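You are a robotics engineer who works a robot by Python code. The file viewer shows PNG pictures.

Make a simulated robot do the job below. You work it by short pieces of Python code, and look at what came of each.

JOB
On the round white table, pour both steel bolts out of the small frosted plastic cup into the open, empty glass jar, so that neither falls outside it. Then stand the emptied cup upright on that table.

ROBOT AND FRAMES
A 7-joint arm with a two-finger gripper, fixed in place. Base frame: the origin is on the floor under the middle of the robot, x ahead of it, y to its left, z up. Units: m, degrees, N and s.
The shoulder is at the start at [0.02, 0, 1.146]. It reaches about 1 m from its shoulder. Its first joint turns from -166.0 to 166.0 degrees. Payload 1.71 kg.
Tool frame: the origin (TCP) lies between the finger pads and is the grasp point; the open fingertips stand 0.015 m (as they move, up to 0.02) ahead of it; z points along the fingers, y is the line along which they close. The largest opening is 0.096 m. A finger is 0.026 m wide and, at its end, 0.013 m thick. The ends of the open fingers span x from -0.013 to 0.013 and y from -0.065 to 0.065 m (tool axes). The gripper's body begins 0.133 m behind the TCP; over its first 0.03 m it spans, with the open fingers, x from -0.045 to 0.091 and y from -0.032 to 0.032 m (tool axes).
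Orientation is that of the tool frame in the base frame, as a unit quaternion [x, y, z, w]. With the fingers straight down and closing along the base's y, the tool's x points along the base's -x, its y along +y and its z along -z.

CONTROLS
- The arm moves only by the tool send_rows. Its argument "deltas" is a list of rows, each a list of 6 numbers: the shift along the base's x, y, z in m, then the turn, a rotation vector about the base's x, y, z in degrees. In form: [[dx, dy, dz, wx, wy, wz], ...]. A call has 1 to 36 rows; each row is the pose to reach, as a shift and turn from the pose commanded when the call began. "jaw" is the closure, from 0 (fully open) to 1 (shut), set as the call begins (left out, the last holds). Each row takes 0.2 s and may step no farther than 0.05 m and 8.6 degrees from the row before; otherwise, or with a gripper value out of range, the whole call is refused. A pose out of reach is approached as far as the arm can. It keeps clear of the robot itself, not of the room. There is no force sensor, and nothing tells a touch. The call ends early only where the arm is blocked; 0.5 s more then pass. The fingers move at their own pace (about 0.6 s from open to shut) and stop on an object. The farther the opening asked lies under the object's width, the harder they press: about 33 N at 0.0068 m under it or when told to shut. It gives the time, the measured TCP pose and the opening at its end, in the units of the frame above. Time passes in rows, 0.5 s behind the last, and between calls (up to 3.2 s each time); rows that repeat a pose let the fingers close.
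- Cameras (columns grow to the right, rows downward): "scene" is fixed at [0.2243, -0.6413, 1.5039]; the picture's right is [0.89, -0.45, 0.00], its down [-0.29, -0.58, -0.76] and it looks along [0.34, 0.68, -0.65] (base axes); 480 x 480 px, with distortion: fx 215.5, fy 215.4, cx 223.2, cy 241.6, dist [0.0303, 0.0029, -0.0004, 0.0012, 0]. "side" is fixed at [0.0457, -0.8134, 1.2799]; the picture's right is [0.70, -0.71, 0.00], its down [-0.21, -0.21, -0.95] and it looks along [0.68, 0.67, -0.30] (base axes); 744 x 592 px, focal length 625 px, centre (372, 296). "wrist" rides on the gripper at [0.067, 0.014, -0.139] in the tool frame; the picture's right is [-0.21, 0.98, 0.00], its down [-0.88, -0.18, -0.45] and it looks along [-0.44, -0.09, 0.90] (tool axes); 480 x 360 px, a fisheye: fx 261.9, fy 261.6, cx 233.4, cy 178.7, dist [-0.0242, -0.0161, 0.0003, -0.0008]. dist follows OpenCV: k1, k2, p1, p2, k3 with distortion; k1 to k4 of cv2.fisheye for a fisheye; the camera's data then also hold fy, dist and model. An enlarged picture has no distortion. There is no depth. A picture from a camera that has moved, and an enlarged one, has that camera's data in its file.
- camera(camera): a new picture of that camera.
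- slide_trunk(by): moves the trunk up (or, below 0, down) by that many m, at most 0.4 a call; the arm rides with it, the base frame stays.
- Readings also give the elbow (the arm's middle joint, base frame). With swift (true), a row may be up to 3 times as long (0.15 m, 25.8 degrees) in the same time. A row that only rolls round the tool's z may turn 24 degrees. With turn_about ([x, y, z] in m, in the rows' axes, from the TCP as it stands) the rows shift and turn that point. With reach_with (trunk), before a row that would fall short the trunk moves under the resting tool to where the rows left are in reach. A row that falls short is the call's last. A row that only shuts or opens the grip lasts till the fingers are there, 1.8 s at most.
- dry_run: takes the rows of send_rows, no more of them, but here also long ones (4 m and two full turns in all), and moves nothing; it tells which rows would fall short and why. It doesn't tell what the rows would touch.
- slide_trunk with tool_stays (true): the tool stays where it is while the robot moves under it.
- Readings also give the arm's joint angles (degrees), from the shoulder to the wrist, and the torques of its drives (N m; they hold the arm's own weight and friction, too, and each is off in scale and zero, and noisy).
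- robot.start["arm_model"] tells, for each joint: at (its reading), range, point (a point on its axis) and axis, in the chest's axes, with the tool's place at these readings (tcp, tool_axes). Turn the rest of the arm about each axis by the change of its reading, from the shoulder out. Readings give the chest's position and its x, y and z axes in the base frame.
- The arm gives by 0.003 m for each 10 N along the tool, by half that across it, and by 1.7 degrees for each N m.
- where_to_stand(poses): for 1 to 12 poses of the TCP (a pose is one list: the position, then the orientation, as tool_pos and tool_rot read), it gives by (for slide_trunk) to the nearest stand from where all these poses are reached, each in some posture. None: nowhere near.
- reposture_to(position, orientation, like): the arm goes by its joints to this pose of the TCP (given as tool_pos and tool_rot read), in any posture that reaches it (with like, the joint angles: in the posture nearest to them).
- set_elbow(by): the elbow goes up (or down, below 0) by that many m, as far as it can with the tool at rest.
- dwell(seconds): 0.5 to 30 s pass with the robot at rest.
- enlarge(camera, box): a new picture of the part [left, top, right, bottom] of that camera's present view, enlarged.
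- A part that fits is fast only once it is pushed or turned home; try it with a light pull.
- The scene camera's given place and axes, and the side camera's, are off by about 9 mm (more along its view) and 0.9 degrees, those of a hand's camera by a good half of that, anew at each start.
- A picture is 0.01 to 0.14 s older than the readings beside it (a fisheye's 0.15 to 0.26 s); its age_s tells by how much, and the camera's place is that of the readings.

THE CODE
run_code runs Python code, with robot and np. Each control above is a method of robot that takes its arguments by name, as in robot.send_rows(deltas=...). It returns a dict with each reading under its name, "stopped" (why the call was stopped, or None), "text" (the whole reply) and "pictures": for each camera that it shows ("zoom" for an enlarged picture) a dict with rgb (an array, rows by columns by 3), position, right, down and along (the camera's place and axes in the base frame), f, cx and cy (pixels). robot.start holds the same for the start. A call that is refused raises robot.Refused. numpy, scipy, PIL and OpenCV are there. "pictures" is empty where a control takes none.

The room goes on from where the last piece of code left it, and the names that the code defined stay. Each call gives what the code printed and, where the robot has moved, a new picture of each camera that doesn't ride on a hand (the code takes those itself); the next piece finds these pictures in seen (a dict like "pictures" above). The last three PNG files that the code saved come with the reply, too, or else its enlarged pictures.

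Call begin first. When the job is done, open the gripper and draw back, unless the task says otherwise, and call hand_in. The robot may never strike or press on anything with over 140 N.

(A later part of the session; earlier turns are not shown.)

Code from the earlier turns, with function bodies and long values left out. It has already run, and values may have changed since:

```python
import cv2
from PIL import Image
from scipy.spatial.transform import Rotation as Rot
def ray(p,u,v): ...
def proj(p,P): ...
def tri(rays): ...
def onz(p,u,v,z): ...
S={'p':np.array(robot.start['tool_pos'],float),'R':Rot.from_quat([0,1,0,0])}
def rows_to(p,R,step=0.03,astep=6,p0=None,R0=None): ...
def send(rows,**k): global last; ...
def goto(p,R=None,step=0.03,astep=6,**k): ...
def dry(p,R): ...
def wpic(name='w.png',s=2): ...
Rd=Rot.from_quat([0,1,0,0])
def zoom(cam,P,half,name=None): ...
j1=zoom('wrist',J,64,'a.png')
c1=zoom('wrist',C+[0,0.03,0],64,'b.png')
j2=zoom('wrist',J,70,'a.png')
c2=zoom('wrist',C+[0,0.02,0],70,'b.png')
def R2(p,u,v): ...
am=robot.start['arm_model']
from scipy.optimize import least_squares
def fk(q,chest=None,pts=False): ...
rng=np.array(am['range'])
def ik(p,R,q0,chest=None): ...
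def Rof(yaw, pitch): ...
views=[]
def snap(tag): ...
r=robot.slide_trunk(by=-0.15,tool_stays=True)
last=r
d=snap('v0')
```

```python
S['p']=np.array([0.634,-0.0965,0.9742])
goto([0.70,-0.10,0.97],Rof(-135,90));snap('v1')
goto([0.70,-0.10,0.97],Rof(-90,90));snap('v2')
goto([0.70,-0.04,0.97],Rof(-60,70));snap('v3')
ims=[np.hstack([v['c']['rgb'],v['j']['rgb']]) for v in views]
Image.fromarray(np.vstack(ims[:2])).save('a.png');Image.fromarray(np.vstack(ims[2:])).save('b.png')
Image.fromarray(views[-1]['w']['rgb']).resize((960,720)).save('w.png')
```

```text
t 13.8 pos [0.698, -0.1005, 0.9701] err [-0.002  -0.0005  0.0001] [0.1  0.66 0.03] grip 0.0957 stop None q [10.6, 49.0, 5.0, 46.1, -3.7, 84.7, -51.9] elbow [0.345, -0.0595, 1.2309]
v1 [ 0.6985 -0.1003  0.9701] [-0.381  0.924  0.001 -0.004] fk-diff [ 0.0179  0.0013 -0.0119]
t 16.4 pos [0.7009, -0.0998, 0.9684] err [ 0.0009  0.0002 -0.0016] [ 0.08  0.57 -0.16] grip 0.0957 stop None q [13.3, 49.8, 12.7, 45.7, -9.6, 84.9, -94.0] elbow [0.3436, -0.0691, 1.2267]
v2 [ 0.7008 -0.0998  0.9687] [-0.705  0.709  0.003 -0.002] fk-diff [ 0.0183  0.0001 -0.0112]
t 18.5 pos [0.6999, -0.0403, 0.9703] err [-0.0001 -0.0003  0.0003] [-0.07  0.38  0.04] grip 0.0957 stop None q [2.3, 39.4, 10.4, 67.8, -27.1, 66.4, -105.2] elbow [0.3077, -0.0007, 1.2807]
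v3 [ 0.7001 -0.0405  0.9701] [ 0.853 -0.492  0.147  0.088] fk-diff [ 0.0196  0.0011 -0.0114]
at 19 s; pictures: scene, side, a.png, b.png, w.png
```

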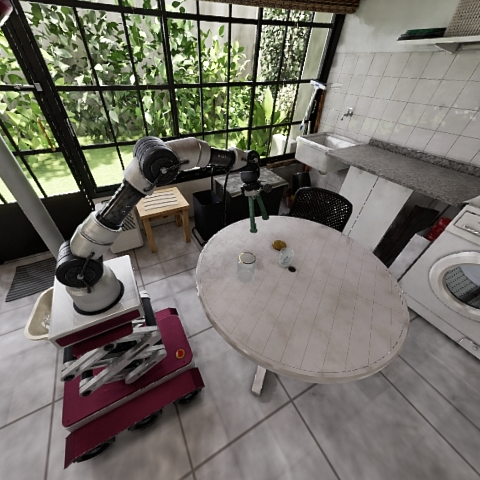

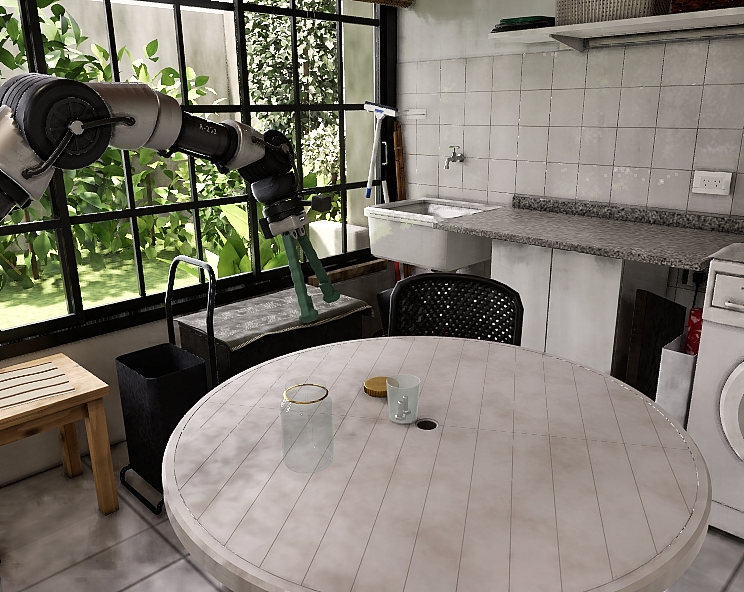

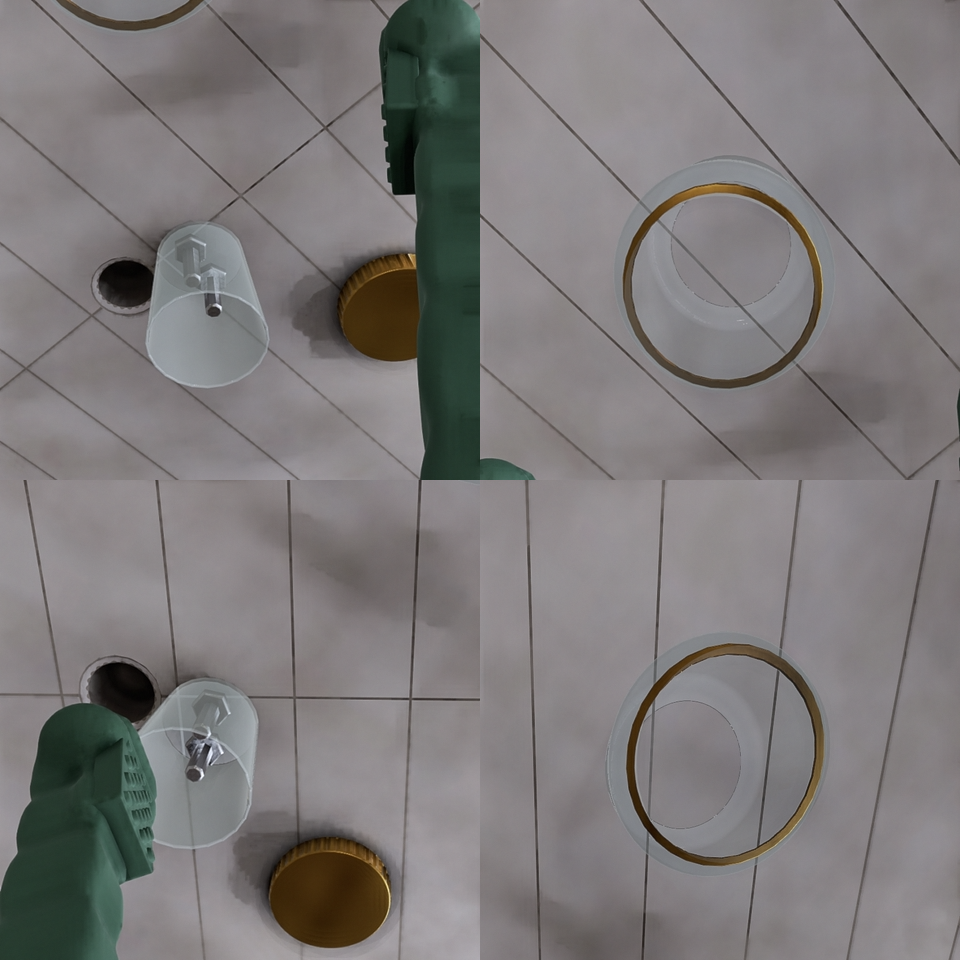

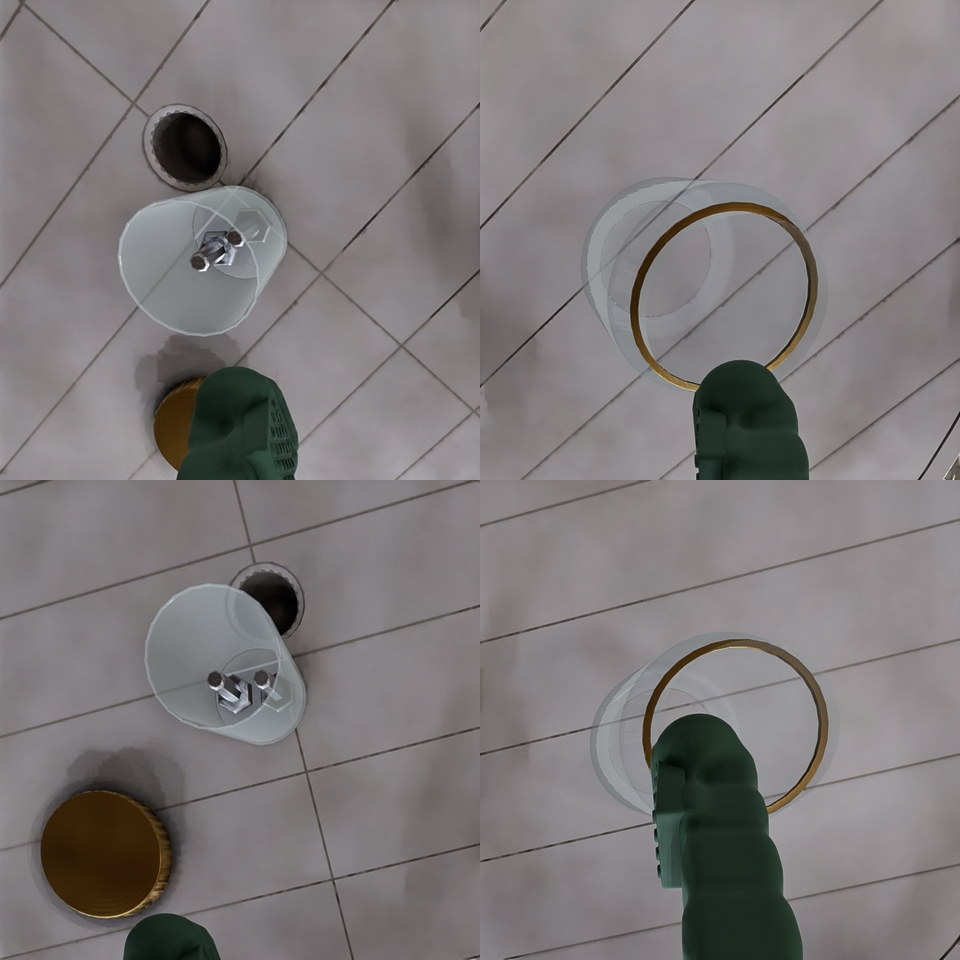

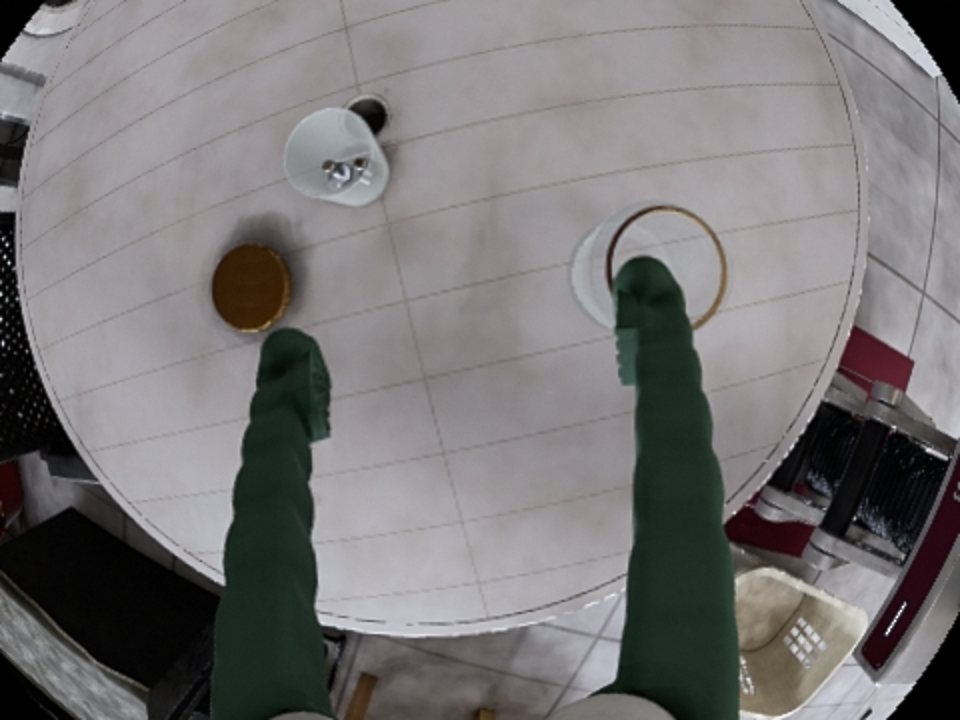

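```python
h=lambda u,v:((u+0.5)/2-0.5,(v+0.5)/2-0.5)
obs=[(c1,{'X1':h(546,166),'X2':h(390,290),'X3':h(116,507),'b1':h(290,459),'b2':h(334,515),'X0':h(712,35)}),
(j1,{'X1':h(833,820),'X2':h(669,950),'jb':h(431,361)}),
(c2,{'X1':h(581,97),'X2':h(378,284),'X3':h(24,609),'b1':h(255,471),'b2':h(310,554)}),
(j2,{'X1':h(785,891),'jb':h(380,294)}),
(views[0]['c'],{'X1':(326,127),'X2':(241,195),'X3':(96,313),'X4':(26,368),'b2':(214,311),'b1':(194,280)}),
(views[0]['j'],{'X1':(428,476),'jb':(251,246)}),
(views[1]['c'],{'X1':(411,219),'X2':(294,217),'X3':(62,215),'b2':(195,293)}),
(views[1]['j'],{'jb':(206,284)}),
(views[2]['c'],{'X1':(402,344),'X2':(322,273),'X3':(134,104),'X4':(22,4),'b1':(234,238),'b2':(199,263)}),
(views[2]['j'],{'jb':(180,259)}),
(views[3]['c'],{'X1':(333,399),'X2':(305,291),'X3':(251,67),'b1':(262,199),'b2':(216,199)})]
def adj(p,x):
    q=dict(p);A=np.stack([p['right'],p['down'],p['along']],1)
    A2=A@Rot.from_rotvec(x[3:6],degrees=True).as_matrix()
    q['position']=np.array(p['position'])+A@x[:3];q['right'],q['down'],q['along']=A2.T;return q
names=['X1','X2','X3','X4','b1','b2','jb']
P0=np.array([tri([ray(p,*o[n]) for p,o in obs if n in o])[0] for n in names]);print(P0)
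def res(x):
    P=x[6:].reshape(-1,3);out=[]
    for p,o in obs:
        q=adj(p,x[:6])
        for n,uv in o.items():
            if n in names: out+=list((proj(q,P[names.index(n)])[0]-uv)/1.5)
    return np.r_[out,x[:3]/0.005,x[3:6]/0.5]
s=least_squares(res,np.r_[np.zeros(6),P0.ravel()],x_scale=np.r_[[.001]*3,[.1]*3,[.001]*P0.size])
print(s.x[:6]);print(dict(zip(names,s.x[6:].reshape(-1,3))));print((s.fun*1.5).round(1))
cov=np.linalg.inv(s.jac.T@s.jac);print(np.sqrt(np.diag(cov)))
XW=s.x[:6];PT=dict(zip(names,s.x[6:].reshape(-1,3)))
```

```text
[[ 0.7652 -0.0265  0.7144]
 [ 0.7983 -0.0807  0.7164]
 [ 0.8653 -0.1875  0.7162]
 [ 0.9026 -0.2422  0.7125]
 [ 0.8257 -0.1167  0.7541]
 [ 0.8468 -0.1084  0.7566]
 [ 0.611  -0.101   0.7163]]
[-0.0023 -0.0018 -0.0114 -0.6939 -0.2633  0.9372]
{'X1': array([ 0.7663, -0.0295,  0.7235]), 'X2': array([ 0.799 , -0.0846,  0.7254]), 'X3': array([ 0.8653, -0.1931,  0.724 ]), 'X4': array([ 0.8982, -0.2471,  0.7269]), 'b1': array([ 0.8265, -0.121 ,  0.7617]), 'b2': array([ 0.8484, -0.1132,  0.764 ]), 'jb': array([ 0.6101, -0.1024,  0.7226])}
[ 0.3 -0.7  0.5 -0.1  0.4 -0.4  1.1  0.3  0.7 -0.3 -0.  -1.1  0.9 -1.
  0.8  0.3  1.6 -2.3  0.2 -1.3  0.9 -1.4  0.9  0.8  0.1 -0.4  1.3 -0.6
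 -0.  -3.4 -0.9  0.2 -0.4  1.  -2.4  0.7  2.2  0.9 -0.  -0.6 -1.1  0.9
 -1.5  2.4 -0.3 -1.4 -3.6  2.  -2.8  3.3 -2.1  2.9 -3.9  3.9 -4.3  3.7
  1.8 -0.4  1.8 -1.4  2.7 -1.4  0.6 -1.5  2.9 -1.9  3.2 -1.6 -0.  -0.5
 -0.6 -0.2  0.9  0.4 -1.5  0.9 -1.3 -0.2  0.1  1.1 -0.7 -0.5 -3.4 -2.1
 -0.8  2.8]
[0.0021 0.0017 0.0018 0.1825 0.244  0.2039 0.0006 0.0005 0.0019 0.0008
 0.0005 0.002  0.0014 0.0008 0.0023 0.0033 0.0014 0.0044 0.001  0.0006
 0.0021 0.0011 0.0006 0.002  0.0005 0.0004 0.0022]
at 19 s; pictures: none, as the robot has not moved
```

```python
def snap2(tag):
    d=snap(tag)
    d['s']=robot.enlarge(camera='side',box=[220,250,480,490])['pictures']['zoom']
    d['sc']=robot.enlarge(camera='scene',box=[215,195,315,295])['pictures']['zoom']
    return d
dry([0.74,0.0,0.92],Rof(-50,45))
goto([0.74,0.0,0.92],Rof(-50,45));snap2('v4')
dry([0.765,-0.02,0.85],Rof(-50,22))
goto([0.765,-0.02,0.85],Rof(-50,22));snap2('v5')
Image.fromarray(np.hstack([views[4]['c']['rgb'],views[5]['c']['rgb']])).resize((1920,960),Image.LANCZOS).save('a.png')
Image.fromarray(views[-1]['w']['rgb']).resize((960,720)).save('w.png')
Image.fromarray(views[-1]['s']['rgb']).save('b.png')
```

```text
every row is in reach
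t 20.5 pos [0.7385, 0.0001, 0.9192] err [-0.0015  0.0001 -0.0008] [ 0.09  0.2  -0.07] grip 0.0957 stop None q [-16.3, 42.4, -4.8, 81.5, -54.1, 46.6, -81.0] elbow [0.307, 0.0836, 1.265]
v4 [0.7384 0.0002 0.9189] [ 0.838 -0.391  0.344  0.162] fk-diff [ 0.0162  0.0017 -0.0125]
every row is in reach
t 22.4 pos [0.7664, -0.0194, 0.8489] err [ 0.0014  0.0006 -0.0011] [ 0.15 -0.01 -0.16] grip 0.0957 stop None q [-30.8, 58.8, -24.9, 84.2, -78.5, 43.2, -43.7] elbow [0.3402, 0.1703, 1.1733]
v5 [ 0.7664 -0.0192  0.8489] [ 0.751 -0.353  0.506  0.237] fk-diff [ 0.016   0.0016 -0.0118]
at 23 s; pictures: scene, side, a.png, w.png, b.png
```

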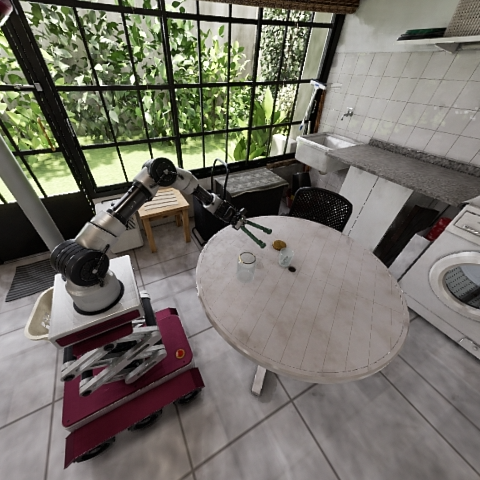

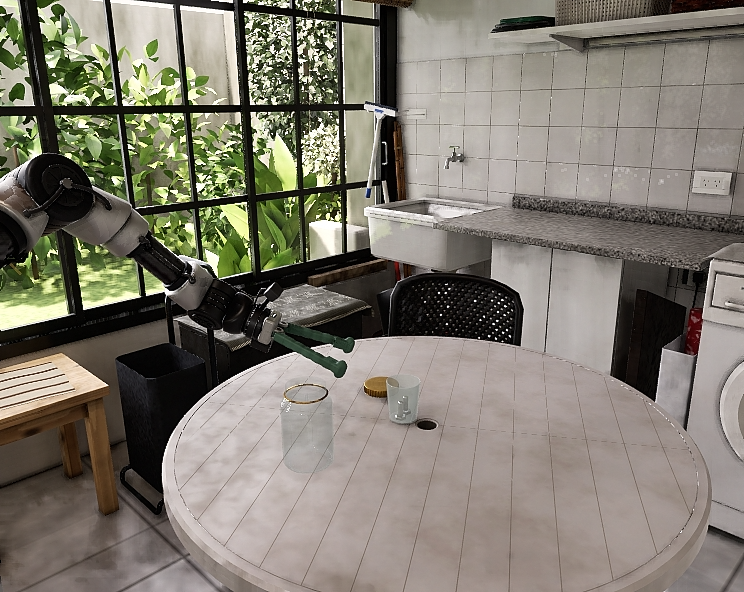

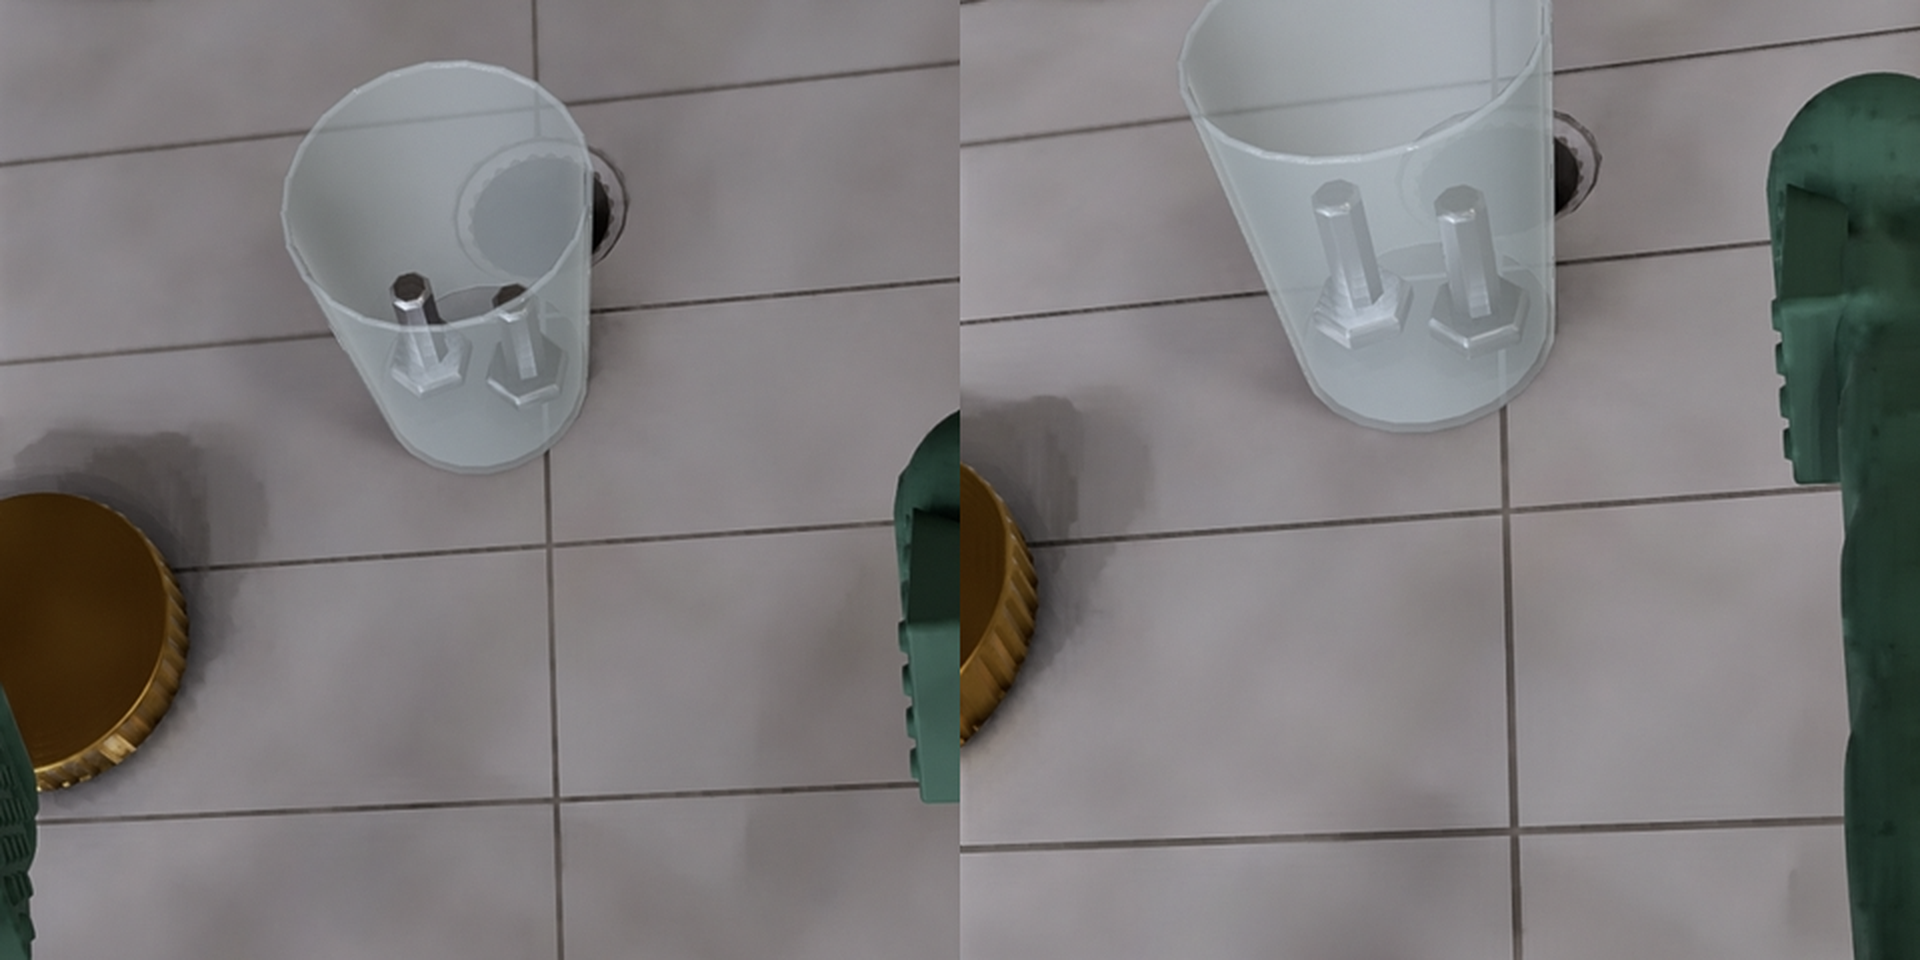

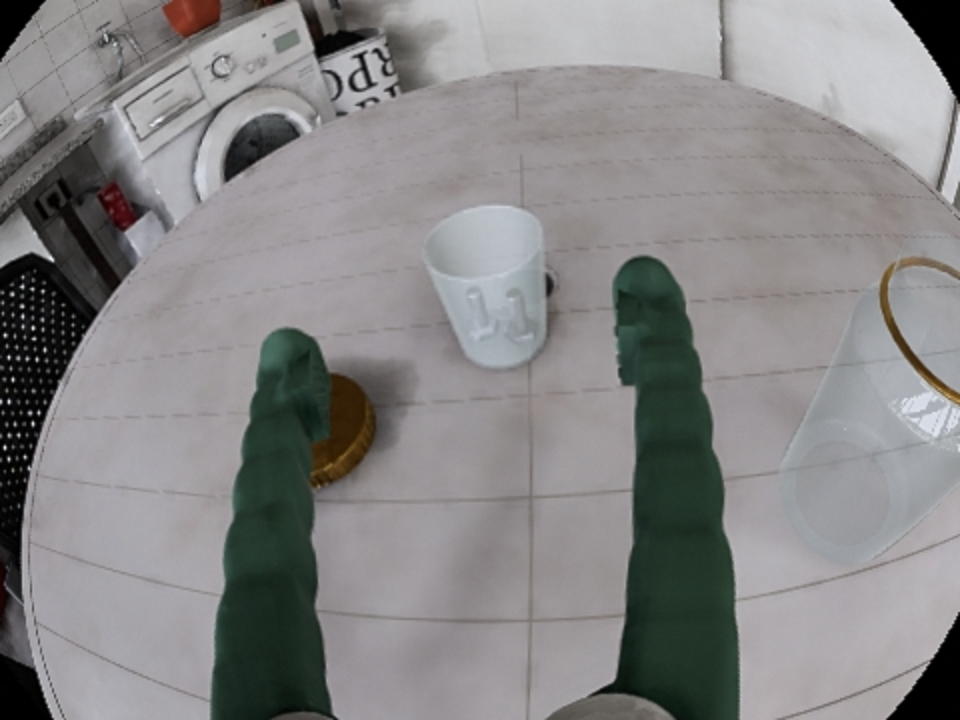

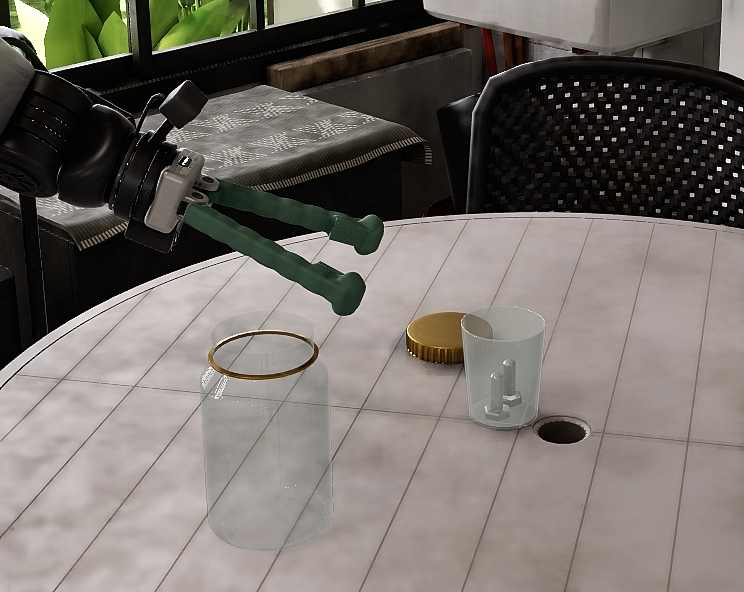

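```python
obs+=[(views[4]['c'],{'X2':h(549,546),'X1':h(556,800),'X3':h(537,108),'b2':h(411,287),'b1':h(512,298)}),
(views[5]['c'],{'X2':h(1505-960,511),'X1':h(1514-960,831),'X3':h(1497-960,81),'b2':h(1336-960,195),'b1':h(1461-960,199)}),
(views[5]['w'],{'X1':h(531,498),'X2':h(530,395),'jb':h(843,492)})]
grp=[0,0,1,1,2,2,3,3,4,4,5,6,7,7]
def res(x):
    P=x[6:6+21].reshape(-1,3);N=x[27:].reshape(-1,6);out=[]
    for (p,o),g in zip(obs,grp):
        q=adj(p,x[:6]+N[g])
        for n,uv in o.items():
            if n in names: out+=list((proj(q,P[names.index(n)])[0]-uv)/1.0)
    return np.r_[out,x[:3]/0.006,x[3:6]/0.6,(N[:,:3]/0.001).ravel(),(N[:,3:]/0.15).ravel(),(P[:4,2]-P[:4,2].mean())/0.0005]
x0=np.r_[s.x,np.zeros(48)]
s2=least_squares(res,x0,x_scale=np.r_[[.001]*3,[.1]*3,[.001]*21,([.001]*3+[.1]*3)*8])
print(s2.x[:6]);PT=dict(zip(names,s2.x[6:27].reshape(-1,3)));print(PT);print(s2.fun.round(1));print(s2.x[27:].reshape(-1,6))
print(np.sqrt(np.diag(np.linalg.inv(s2.jac.T@s2.jac)))[:27])
XW=s2.x[:6];NV=s2.x[27:].reshape(-1,6)
zs=robot.enlarge(camera='side',box=[260,350,460,490])['pictures']['zoom']
zc=robot.enlarge(camera='scene',box=[225,225,310,295])['pictures']['zoom']
Image.fromarray(zs['rgb']).resize((1488,1184),Image.LANCZOS).save('a.png')
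Image.fromarray(zc['rgb']).resize((960,960),Image.LANCZOS).save('b.png')
for p in (zs,zc): print({n:(proj(p,PT[n])[0]*2).round(0) for n in names})
```

```text
[ 0.0017  0.0004 -0.0043 -0.39   -0.5969  0.1877]
{'X1': array([ 0.7647, -0.0288,  0.7247]), 'X2': array([ 0.7983, -0.0826,  0.7251]), 'X3': array([ 0.8643, -0.189 ,  0.7253]), 'X4': array([ 0.8981, -0.243 ,  0.7253]), 'b1': array([ 0.824 , -0.1178,  0.7641]), 'b2': array([ 0.8469, -0.11  ,  0.7641]), 'jb': array([ 0.6123, -0.102 ,  0.725 ])}
[-0.2 -0.1  0.4 -0.3 -0.3  0.1 -0.2  1.1 -0.   0.1 -0.6 -0.5  0.8 -1.2
  0.1  0.9  0.7 -1.3 -0.2  0.2  0.1  0.3 -0.2  0.4 -0.5  0.5  0.6  0.2
 -0.2 -0.6  0.1 -0.4  0.5  0.3 -2.   1.   1.9 -0.7  0.8 -0.7 -0.5  0.7
 -0.7  1.9 -0.  -1.7  0.2 -0.7  0.3  0.3  0.8 -0.6 -1.1  0.9 -0.6  0.2
  0.5  1.  -0.5 -0.4  0.3  0.1 -0.3 -1.1  1.3  0.2  0.3 -0.1 -1.4  0.3
 -0.3 -0.4  0.8  0.1 -0.5  0.2 -0.2 -0.6 -0.1  0.7 -0.3 -0.9 -0.1 -0.2
  0.   0.2 -0.3  0.4  0.6  0.6  0.1 -0.5 -0.4 -0.7 -0.5  0.7  1.  -0.2
 -0.4  0.7  0.3 -0.   0.3  0.5  0.6  0.1  0.3  0.1 -0.7 -0.6 -1.   0.3
 -0.1  0.4  0.3  0.7 -0.8 -2.   0.   0.2 -0.8 -0.8  0.5  0.3  0.6 -0.6
  0.5 -0.5 -0.   0.  -0.4  0.3  0.6  0.6  0.   1.  -0.4 -0.2 -0.5  1.5
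  0.9 -0.  -0.3  0.3  0.3 -0.5 -0.5 -0.3  0.5 -0.2  1.   0.  -0.4 -0.5
 -0.4 -0.4 -0.  -0.6  0.4  0.1 -0.7 -0.   0.4  0.3]
[[-0.0001  0.0004  0.0003 -0.055  -0.0343 -0.0676]
 [ 0.0007 -0.0008 -0.002   0.2178  0.1309 -0.0008]
 [ 0.      0.0002 -0.0008 -0.0376  0.038   0.0461]
 [-0.0008  0.0005  0.0003 -0.0819 -0.0719 -0.0505]
 [ 0.0006 -0.0006  0.0005  0.0734 -0.0323  0.1515]
 [-0.0005 -0.      0.      0.0066 -0.0605 -0.0768]
 [-0.0004  0.0003  0.0006 -0.0621 -0.0628 -0.0005]
 [ 0.0006  0.      0.001  -0.0856  0.0555  0.0103]]
[0.0015 0.0011 0.0021 0.15   0.208  0.3286 0.0011 0.0007 0.0021 0.0012
 0.0008 0.0021 0.0016 0.0014 0.0022 0.002  0.0018 0.0022 0.0013 0.001
 0.0019 0.0014 0.001  0.0019 0.001  0.001  0.0021]
{'X1': array([635., 499.]), 'X2': array([879., 524.]), 'X3': array([1377.,  578.]), 'X4': array([1640.,  606.]), 'b1': array([1054.,  395.]), 'b2': array([1092.,  356.]), 'jb': array([355., 838.])}
{'X1': array([443., 440.]), 'X2': array([577., 492.]), 'X3': array([859., 604.]), 'X4': array([1013.,  665.]), 'b1': array([691., 462.]), 'b2': array([722., 433.]), 'jb': array([238., 669.])}
at 23 s; pictures: a.png, b.png
```

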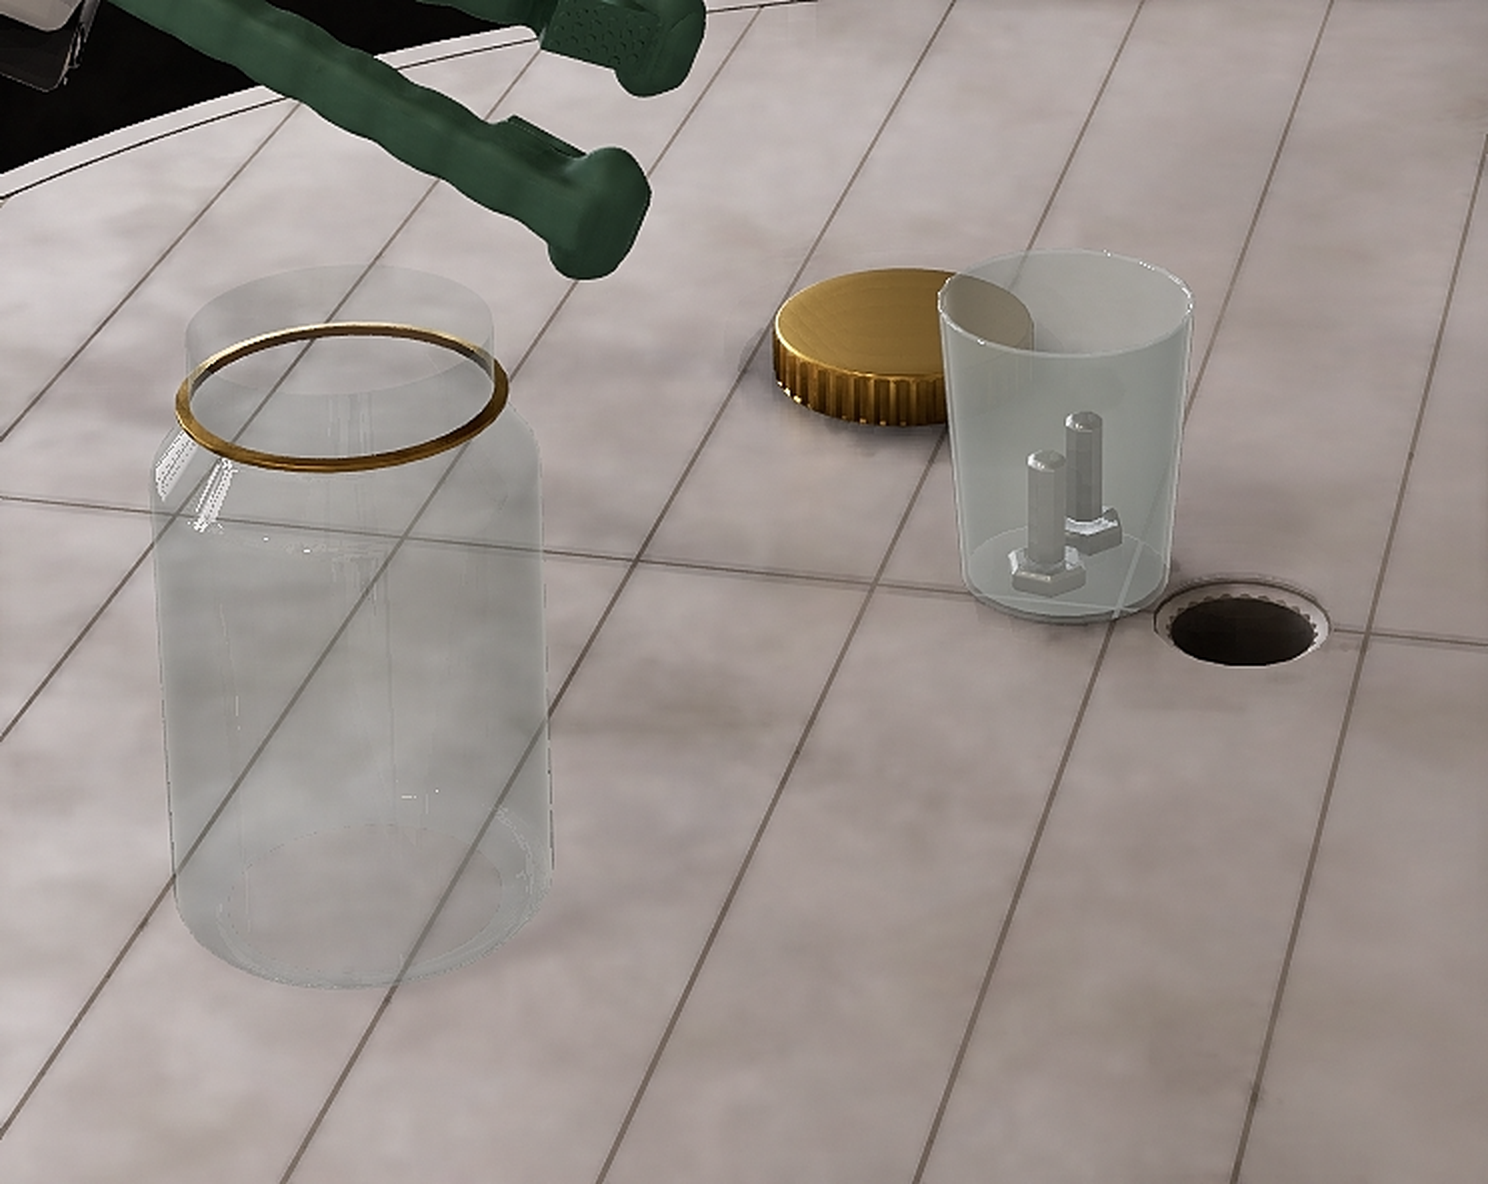

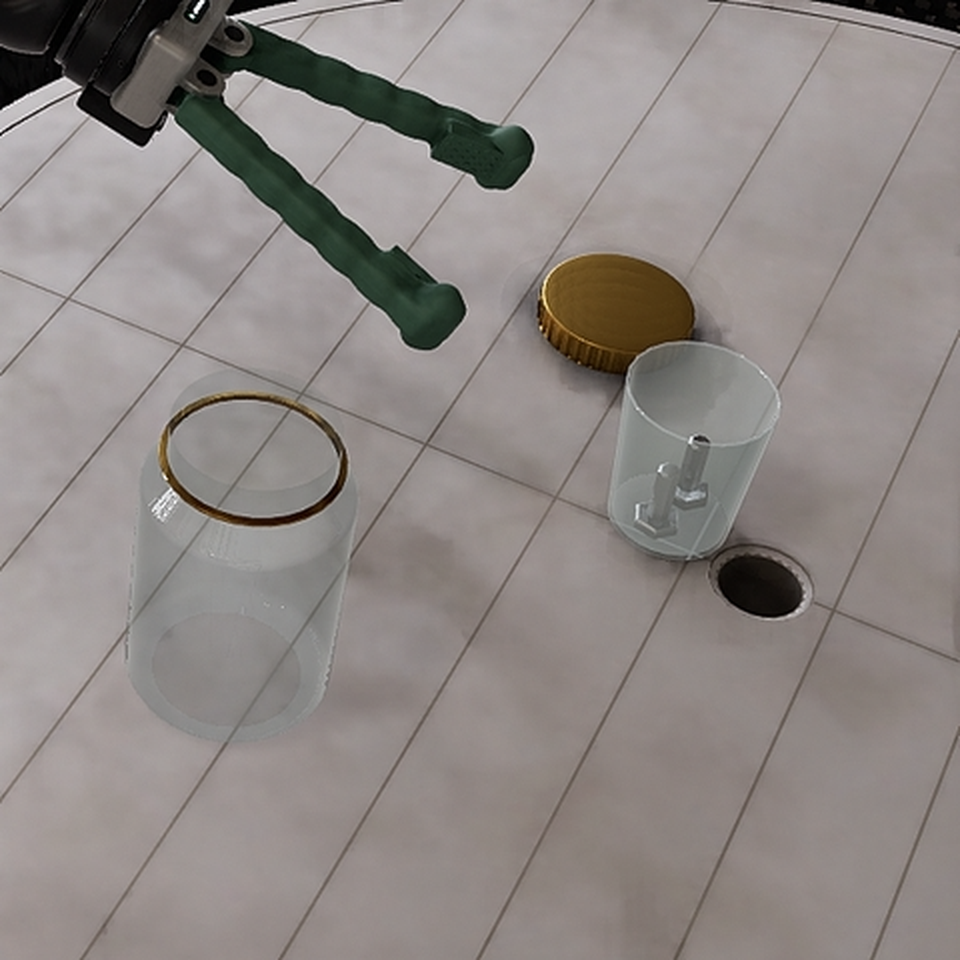

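```python
def calib(p,o):
    f=lambda x:np.r_[np.concatenate([proj(adj(p,x),PT[n])[0]-h(*uv) for n,uv in o.items()])/1.2,x[:3]/np.array([.008,.008,.015]),x[3:]/0.9]
    s=least_squares(f,np.zeros(6),x_scale=[.001]*3+[.1]*3);print(s.x,s.fun.round(1));return s.x
XS=calib(zs,{'X1':(638,562),'X2':(876,586),'X3':(1366,636),'b1':(1046,459),'b2':(1083,420),'jb':(366,889)})
XC=calib(zc,{'X1':(429,445),'X2':(556,497),'X3':(834,610),'b1':(666,469),'b2':(699,442),'jb':(227,669)})
ZS=adj(zs,XS);ZC=adj(zc,XC)
def fitc(data,x0,fix={}):
    def f(x):
        out=[]
        for p,pts in data:
            t=np.linspace(0,2*np.pi,721);uv=proj(p,np.c_[x[0]+x[3]*np.cos(t),x[1]+x[3]*np.sin(t),x[2]+0*t]);cen=uv.mean(0)
            for q in pts:
                q=np.array(q);i=np.argmin(np.linalg.norm(uv[:-1]-q,axis=1));tg=uv[i+1]-uv[i];n=np.array([tg[1],-tg[0]])/np.linalg.norm(tg)
                out.append((q-uv[i])@n)
        return np.r_[out,[(x[k]-v)/0.0002 for k,v in fix.items()]]
    s=least_squares(f,x0,x_scale=.001,diff_step=1e-4);print(s.x,s.fun.round(1));return s.x
H=lambda L:[h(*a) for a in L]
W=lambda p,g:adj(p,XW+NV[g])
print('cup rim');CR=fitc([(ZS,H([(937,300),(1194,305),(1070,250),(1062,356)])),(ZC,H([(626,385),(781,402),(695,341),(712,445)])),
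 (W(c2,1),H([(130,585),(438,578),(286,444),(282,718)])),(W(views[4]['c'],6),H([(282,212),(592,185),(450,61),(430,331)])),(W(c1,0),H([(189,578),(423,583),(310,495),(305,669)]))],[.836,-.114,.8,.03])
print('cup bot');CB=fitc([(ZS,H([(964,574),(1171,578),(1065,622)])),(W(views[5]['c'],7),H([(1420-960,433),(1320-960,402),(1540-960,380)])),(W(views[4]['c'],6),H([(475,475),(400,445),(575,420)])),(W(c2,1),H([(282,351),(200,390),(365,390)]))],[.836,-.114,.725,.024])
print('ring');JR=fitc([(ZS,H([(176,403),(509,388),(355,322),(335,471)])),(ZC,H([(159,452),(349,467),(245,392),(262,527)])),(W(j1,0),H([(150,555),(537,580),(335,395),(355,746)])),(W(views[0]['j'],2),[(143,285),(343,285),(243,183),(243,389)]),(W(views[1]['j'],3),[(146,285),(344,262),(255,163),(236,386)])],[.612,-.102,.84,.036])
print('jar top');JT=fitc([(ZS,H([(186,333),(494,326),(350,265),(335,393)])),(ZC,H([(168,420),(342,438),(250,369),(262,490)]))],[.612,-.102,.86,.033],fix={0:JR[0],1:JR[1]})
print('lid');LD=fitc([(ZS,H([(775,322),(900,268),(905,376)])),(ZC,H([(541,297),(695,312),(610,253),(620,353)])),(W(c1,0),H([(594,515),(829,512),(715,428),(708,601)]))],[.89,0,.74,.035])
```

```text
[-0.0015  0.0015 -0.029   1.0369  0.1129  0.098 ] [-0.3 -0.1  0.1 -0.2 -0.7  0.2  0.6 -0.5  0.6  0.1 -0.3  0.6 -0.2  0.2
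 -1.9  1.2  0.1  0.1]
[-0.002  -0.0021 -0.0227  0.0653  0.2412 -0.2834] [-0.6  0.5  0.6  0.4 -0.7 -0.6  1.4 -0.1  0.2 -0.4 -0.8  0.1 -0.3 -0.3
 -1.5  0.1  0.3 -0.3]
cup rim
[ 0.8354 -0.1136  0.802   0.0321] [-1.3  0.3 -0.2 -0.4  0.7 -1.3 -0.2 -0.4  0.  -0.   1.6  0.3  0.6 -0.5
 -0.1  0.2  0.4 -0.5 -0.7  0.2]
cup bot
[ 0.8361 -0.1139  0.7256  0.027 ] [ 1.4 -0.1  1.4  0.3 -0.5 -2.2 -0.2 -0.2 -0.1 -0.3  0.8  0.8]
ring
[ 0.6131 -0.1017  0.8481  0.0364] [-3.5  4.2  0.1 -2.9  1.9 -2.6 -1.6  0.9 -1.5  1.6  0.4 -1.  -0.4  0.2
  0.1 -1.4  0.6  0.7  1.5 -0.4]
jar top
[ 0.6129 -0.1014  0.8639  0.0334] [-3.1  2.8  1.1 -1.1  1.7 -1.4 -1.1  1.7 -1.4  1.5]
lid
[ 0.8924 -0.0007  0.7421  0.0362] [ 1.6 -0.8  0.5 -1.1  0.4 -0.  -0.9 -0.5 -1.1  0.   1. ]
at 23 s; pictures: none, as the robot has not moved
```

```python
def circ(c,r,R=None,n=90):
    t=np.linspace(0,2*np.pi,n);P=np.c_[r*np.cos(t),r*np.sin(t),0*t]
    return (P if R is None else R.apply(P))+np.array(c)
def draw(p,curves,s=2,pts=()):
    im=np.array(Image.fromarray(p['rgb']).resize((p['rgb'].shape[1]*s,p['rgb'].shape[0]*s),Image.LANCZOS))
    for c,col in curves:
        uv=(proj(p,c)+0.5)*s-0.5
        cv2.polylines(im,[(uv*16).astype(np.int32)],False,col,1,cv2.LINE_AA,4)
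    for P,col in pts:
        uv=(proj(p,P)[0]+0.5)*s-0.5;cv2.circle(im,tuple(int(round(a)) for a in uv),4,col,-1)
    return im
def cor(p,cam): return adj(p,{'side':XS,'scene':XC,'wrist':XW}[cam])
def pose(): return np.array(last['tool_pos']),Rot.from_quat(last['tool_rot'])
def tips(tp,tR):
    out=[]
    for sg in (1,-1):
        b=np.array([[-.013,.052,.015],[.013,.052,.015],[.013,.065,.015],[-.013,.065,.015],[-.013,.052,.015]])*[1,sg,1]
        out.append((tR.apply(b)+tp,(255,0,0)))
    return out
last=robot.dwell(seconds=0.5)
tp,tR=pose();print(tp)
cv=tips(tp,tR)+[(circ(CR[:3],CR[3]),(0,0,255)),(circ(CB[:3],CB[3]),(0,0,255)),(circ(JT[:3],JT[3]),(0,0,255))]
a=cor(robot.enlarge(camera='side',box=[270,320,430,447])['pictures']['zoom'],'side')
Image.fromarray(draw(a,cv,2,[(tp,(255,0,0))])).save('a.png')
Image.fromarray(draw(ZC,cv,2,[(tp,(255,0,0))])).save('b.png')
Image.fromarray(draw(cor(robot.camera(camera='wrist')['pictures']['wrist'],'wrist'),cv,3,[(tp,(255,0,0))])).save('w.png')
```

```text
[ 0.7664 -0.0192  0.8489]
at 23 s; pictures: scene, side, a.png, b.png, w.png
```

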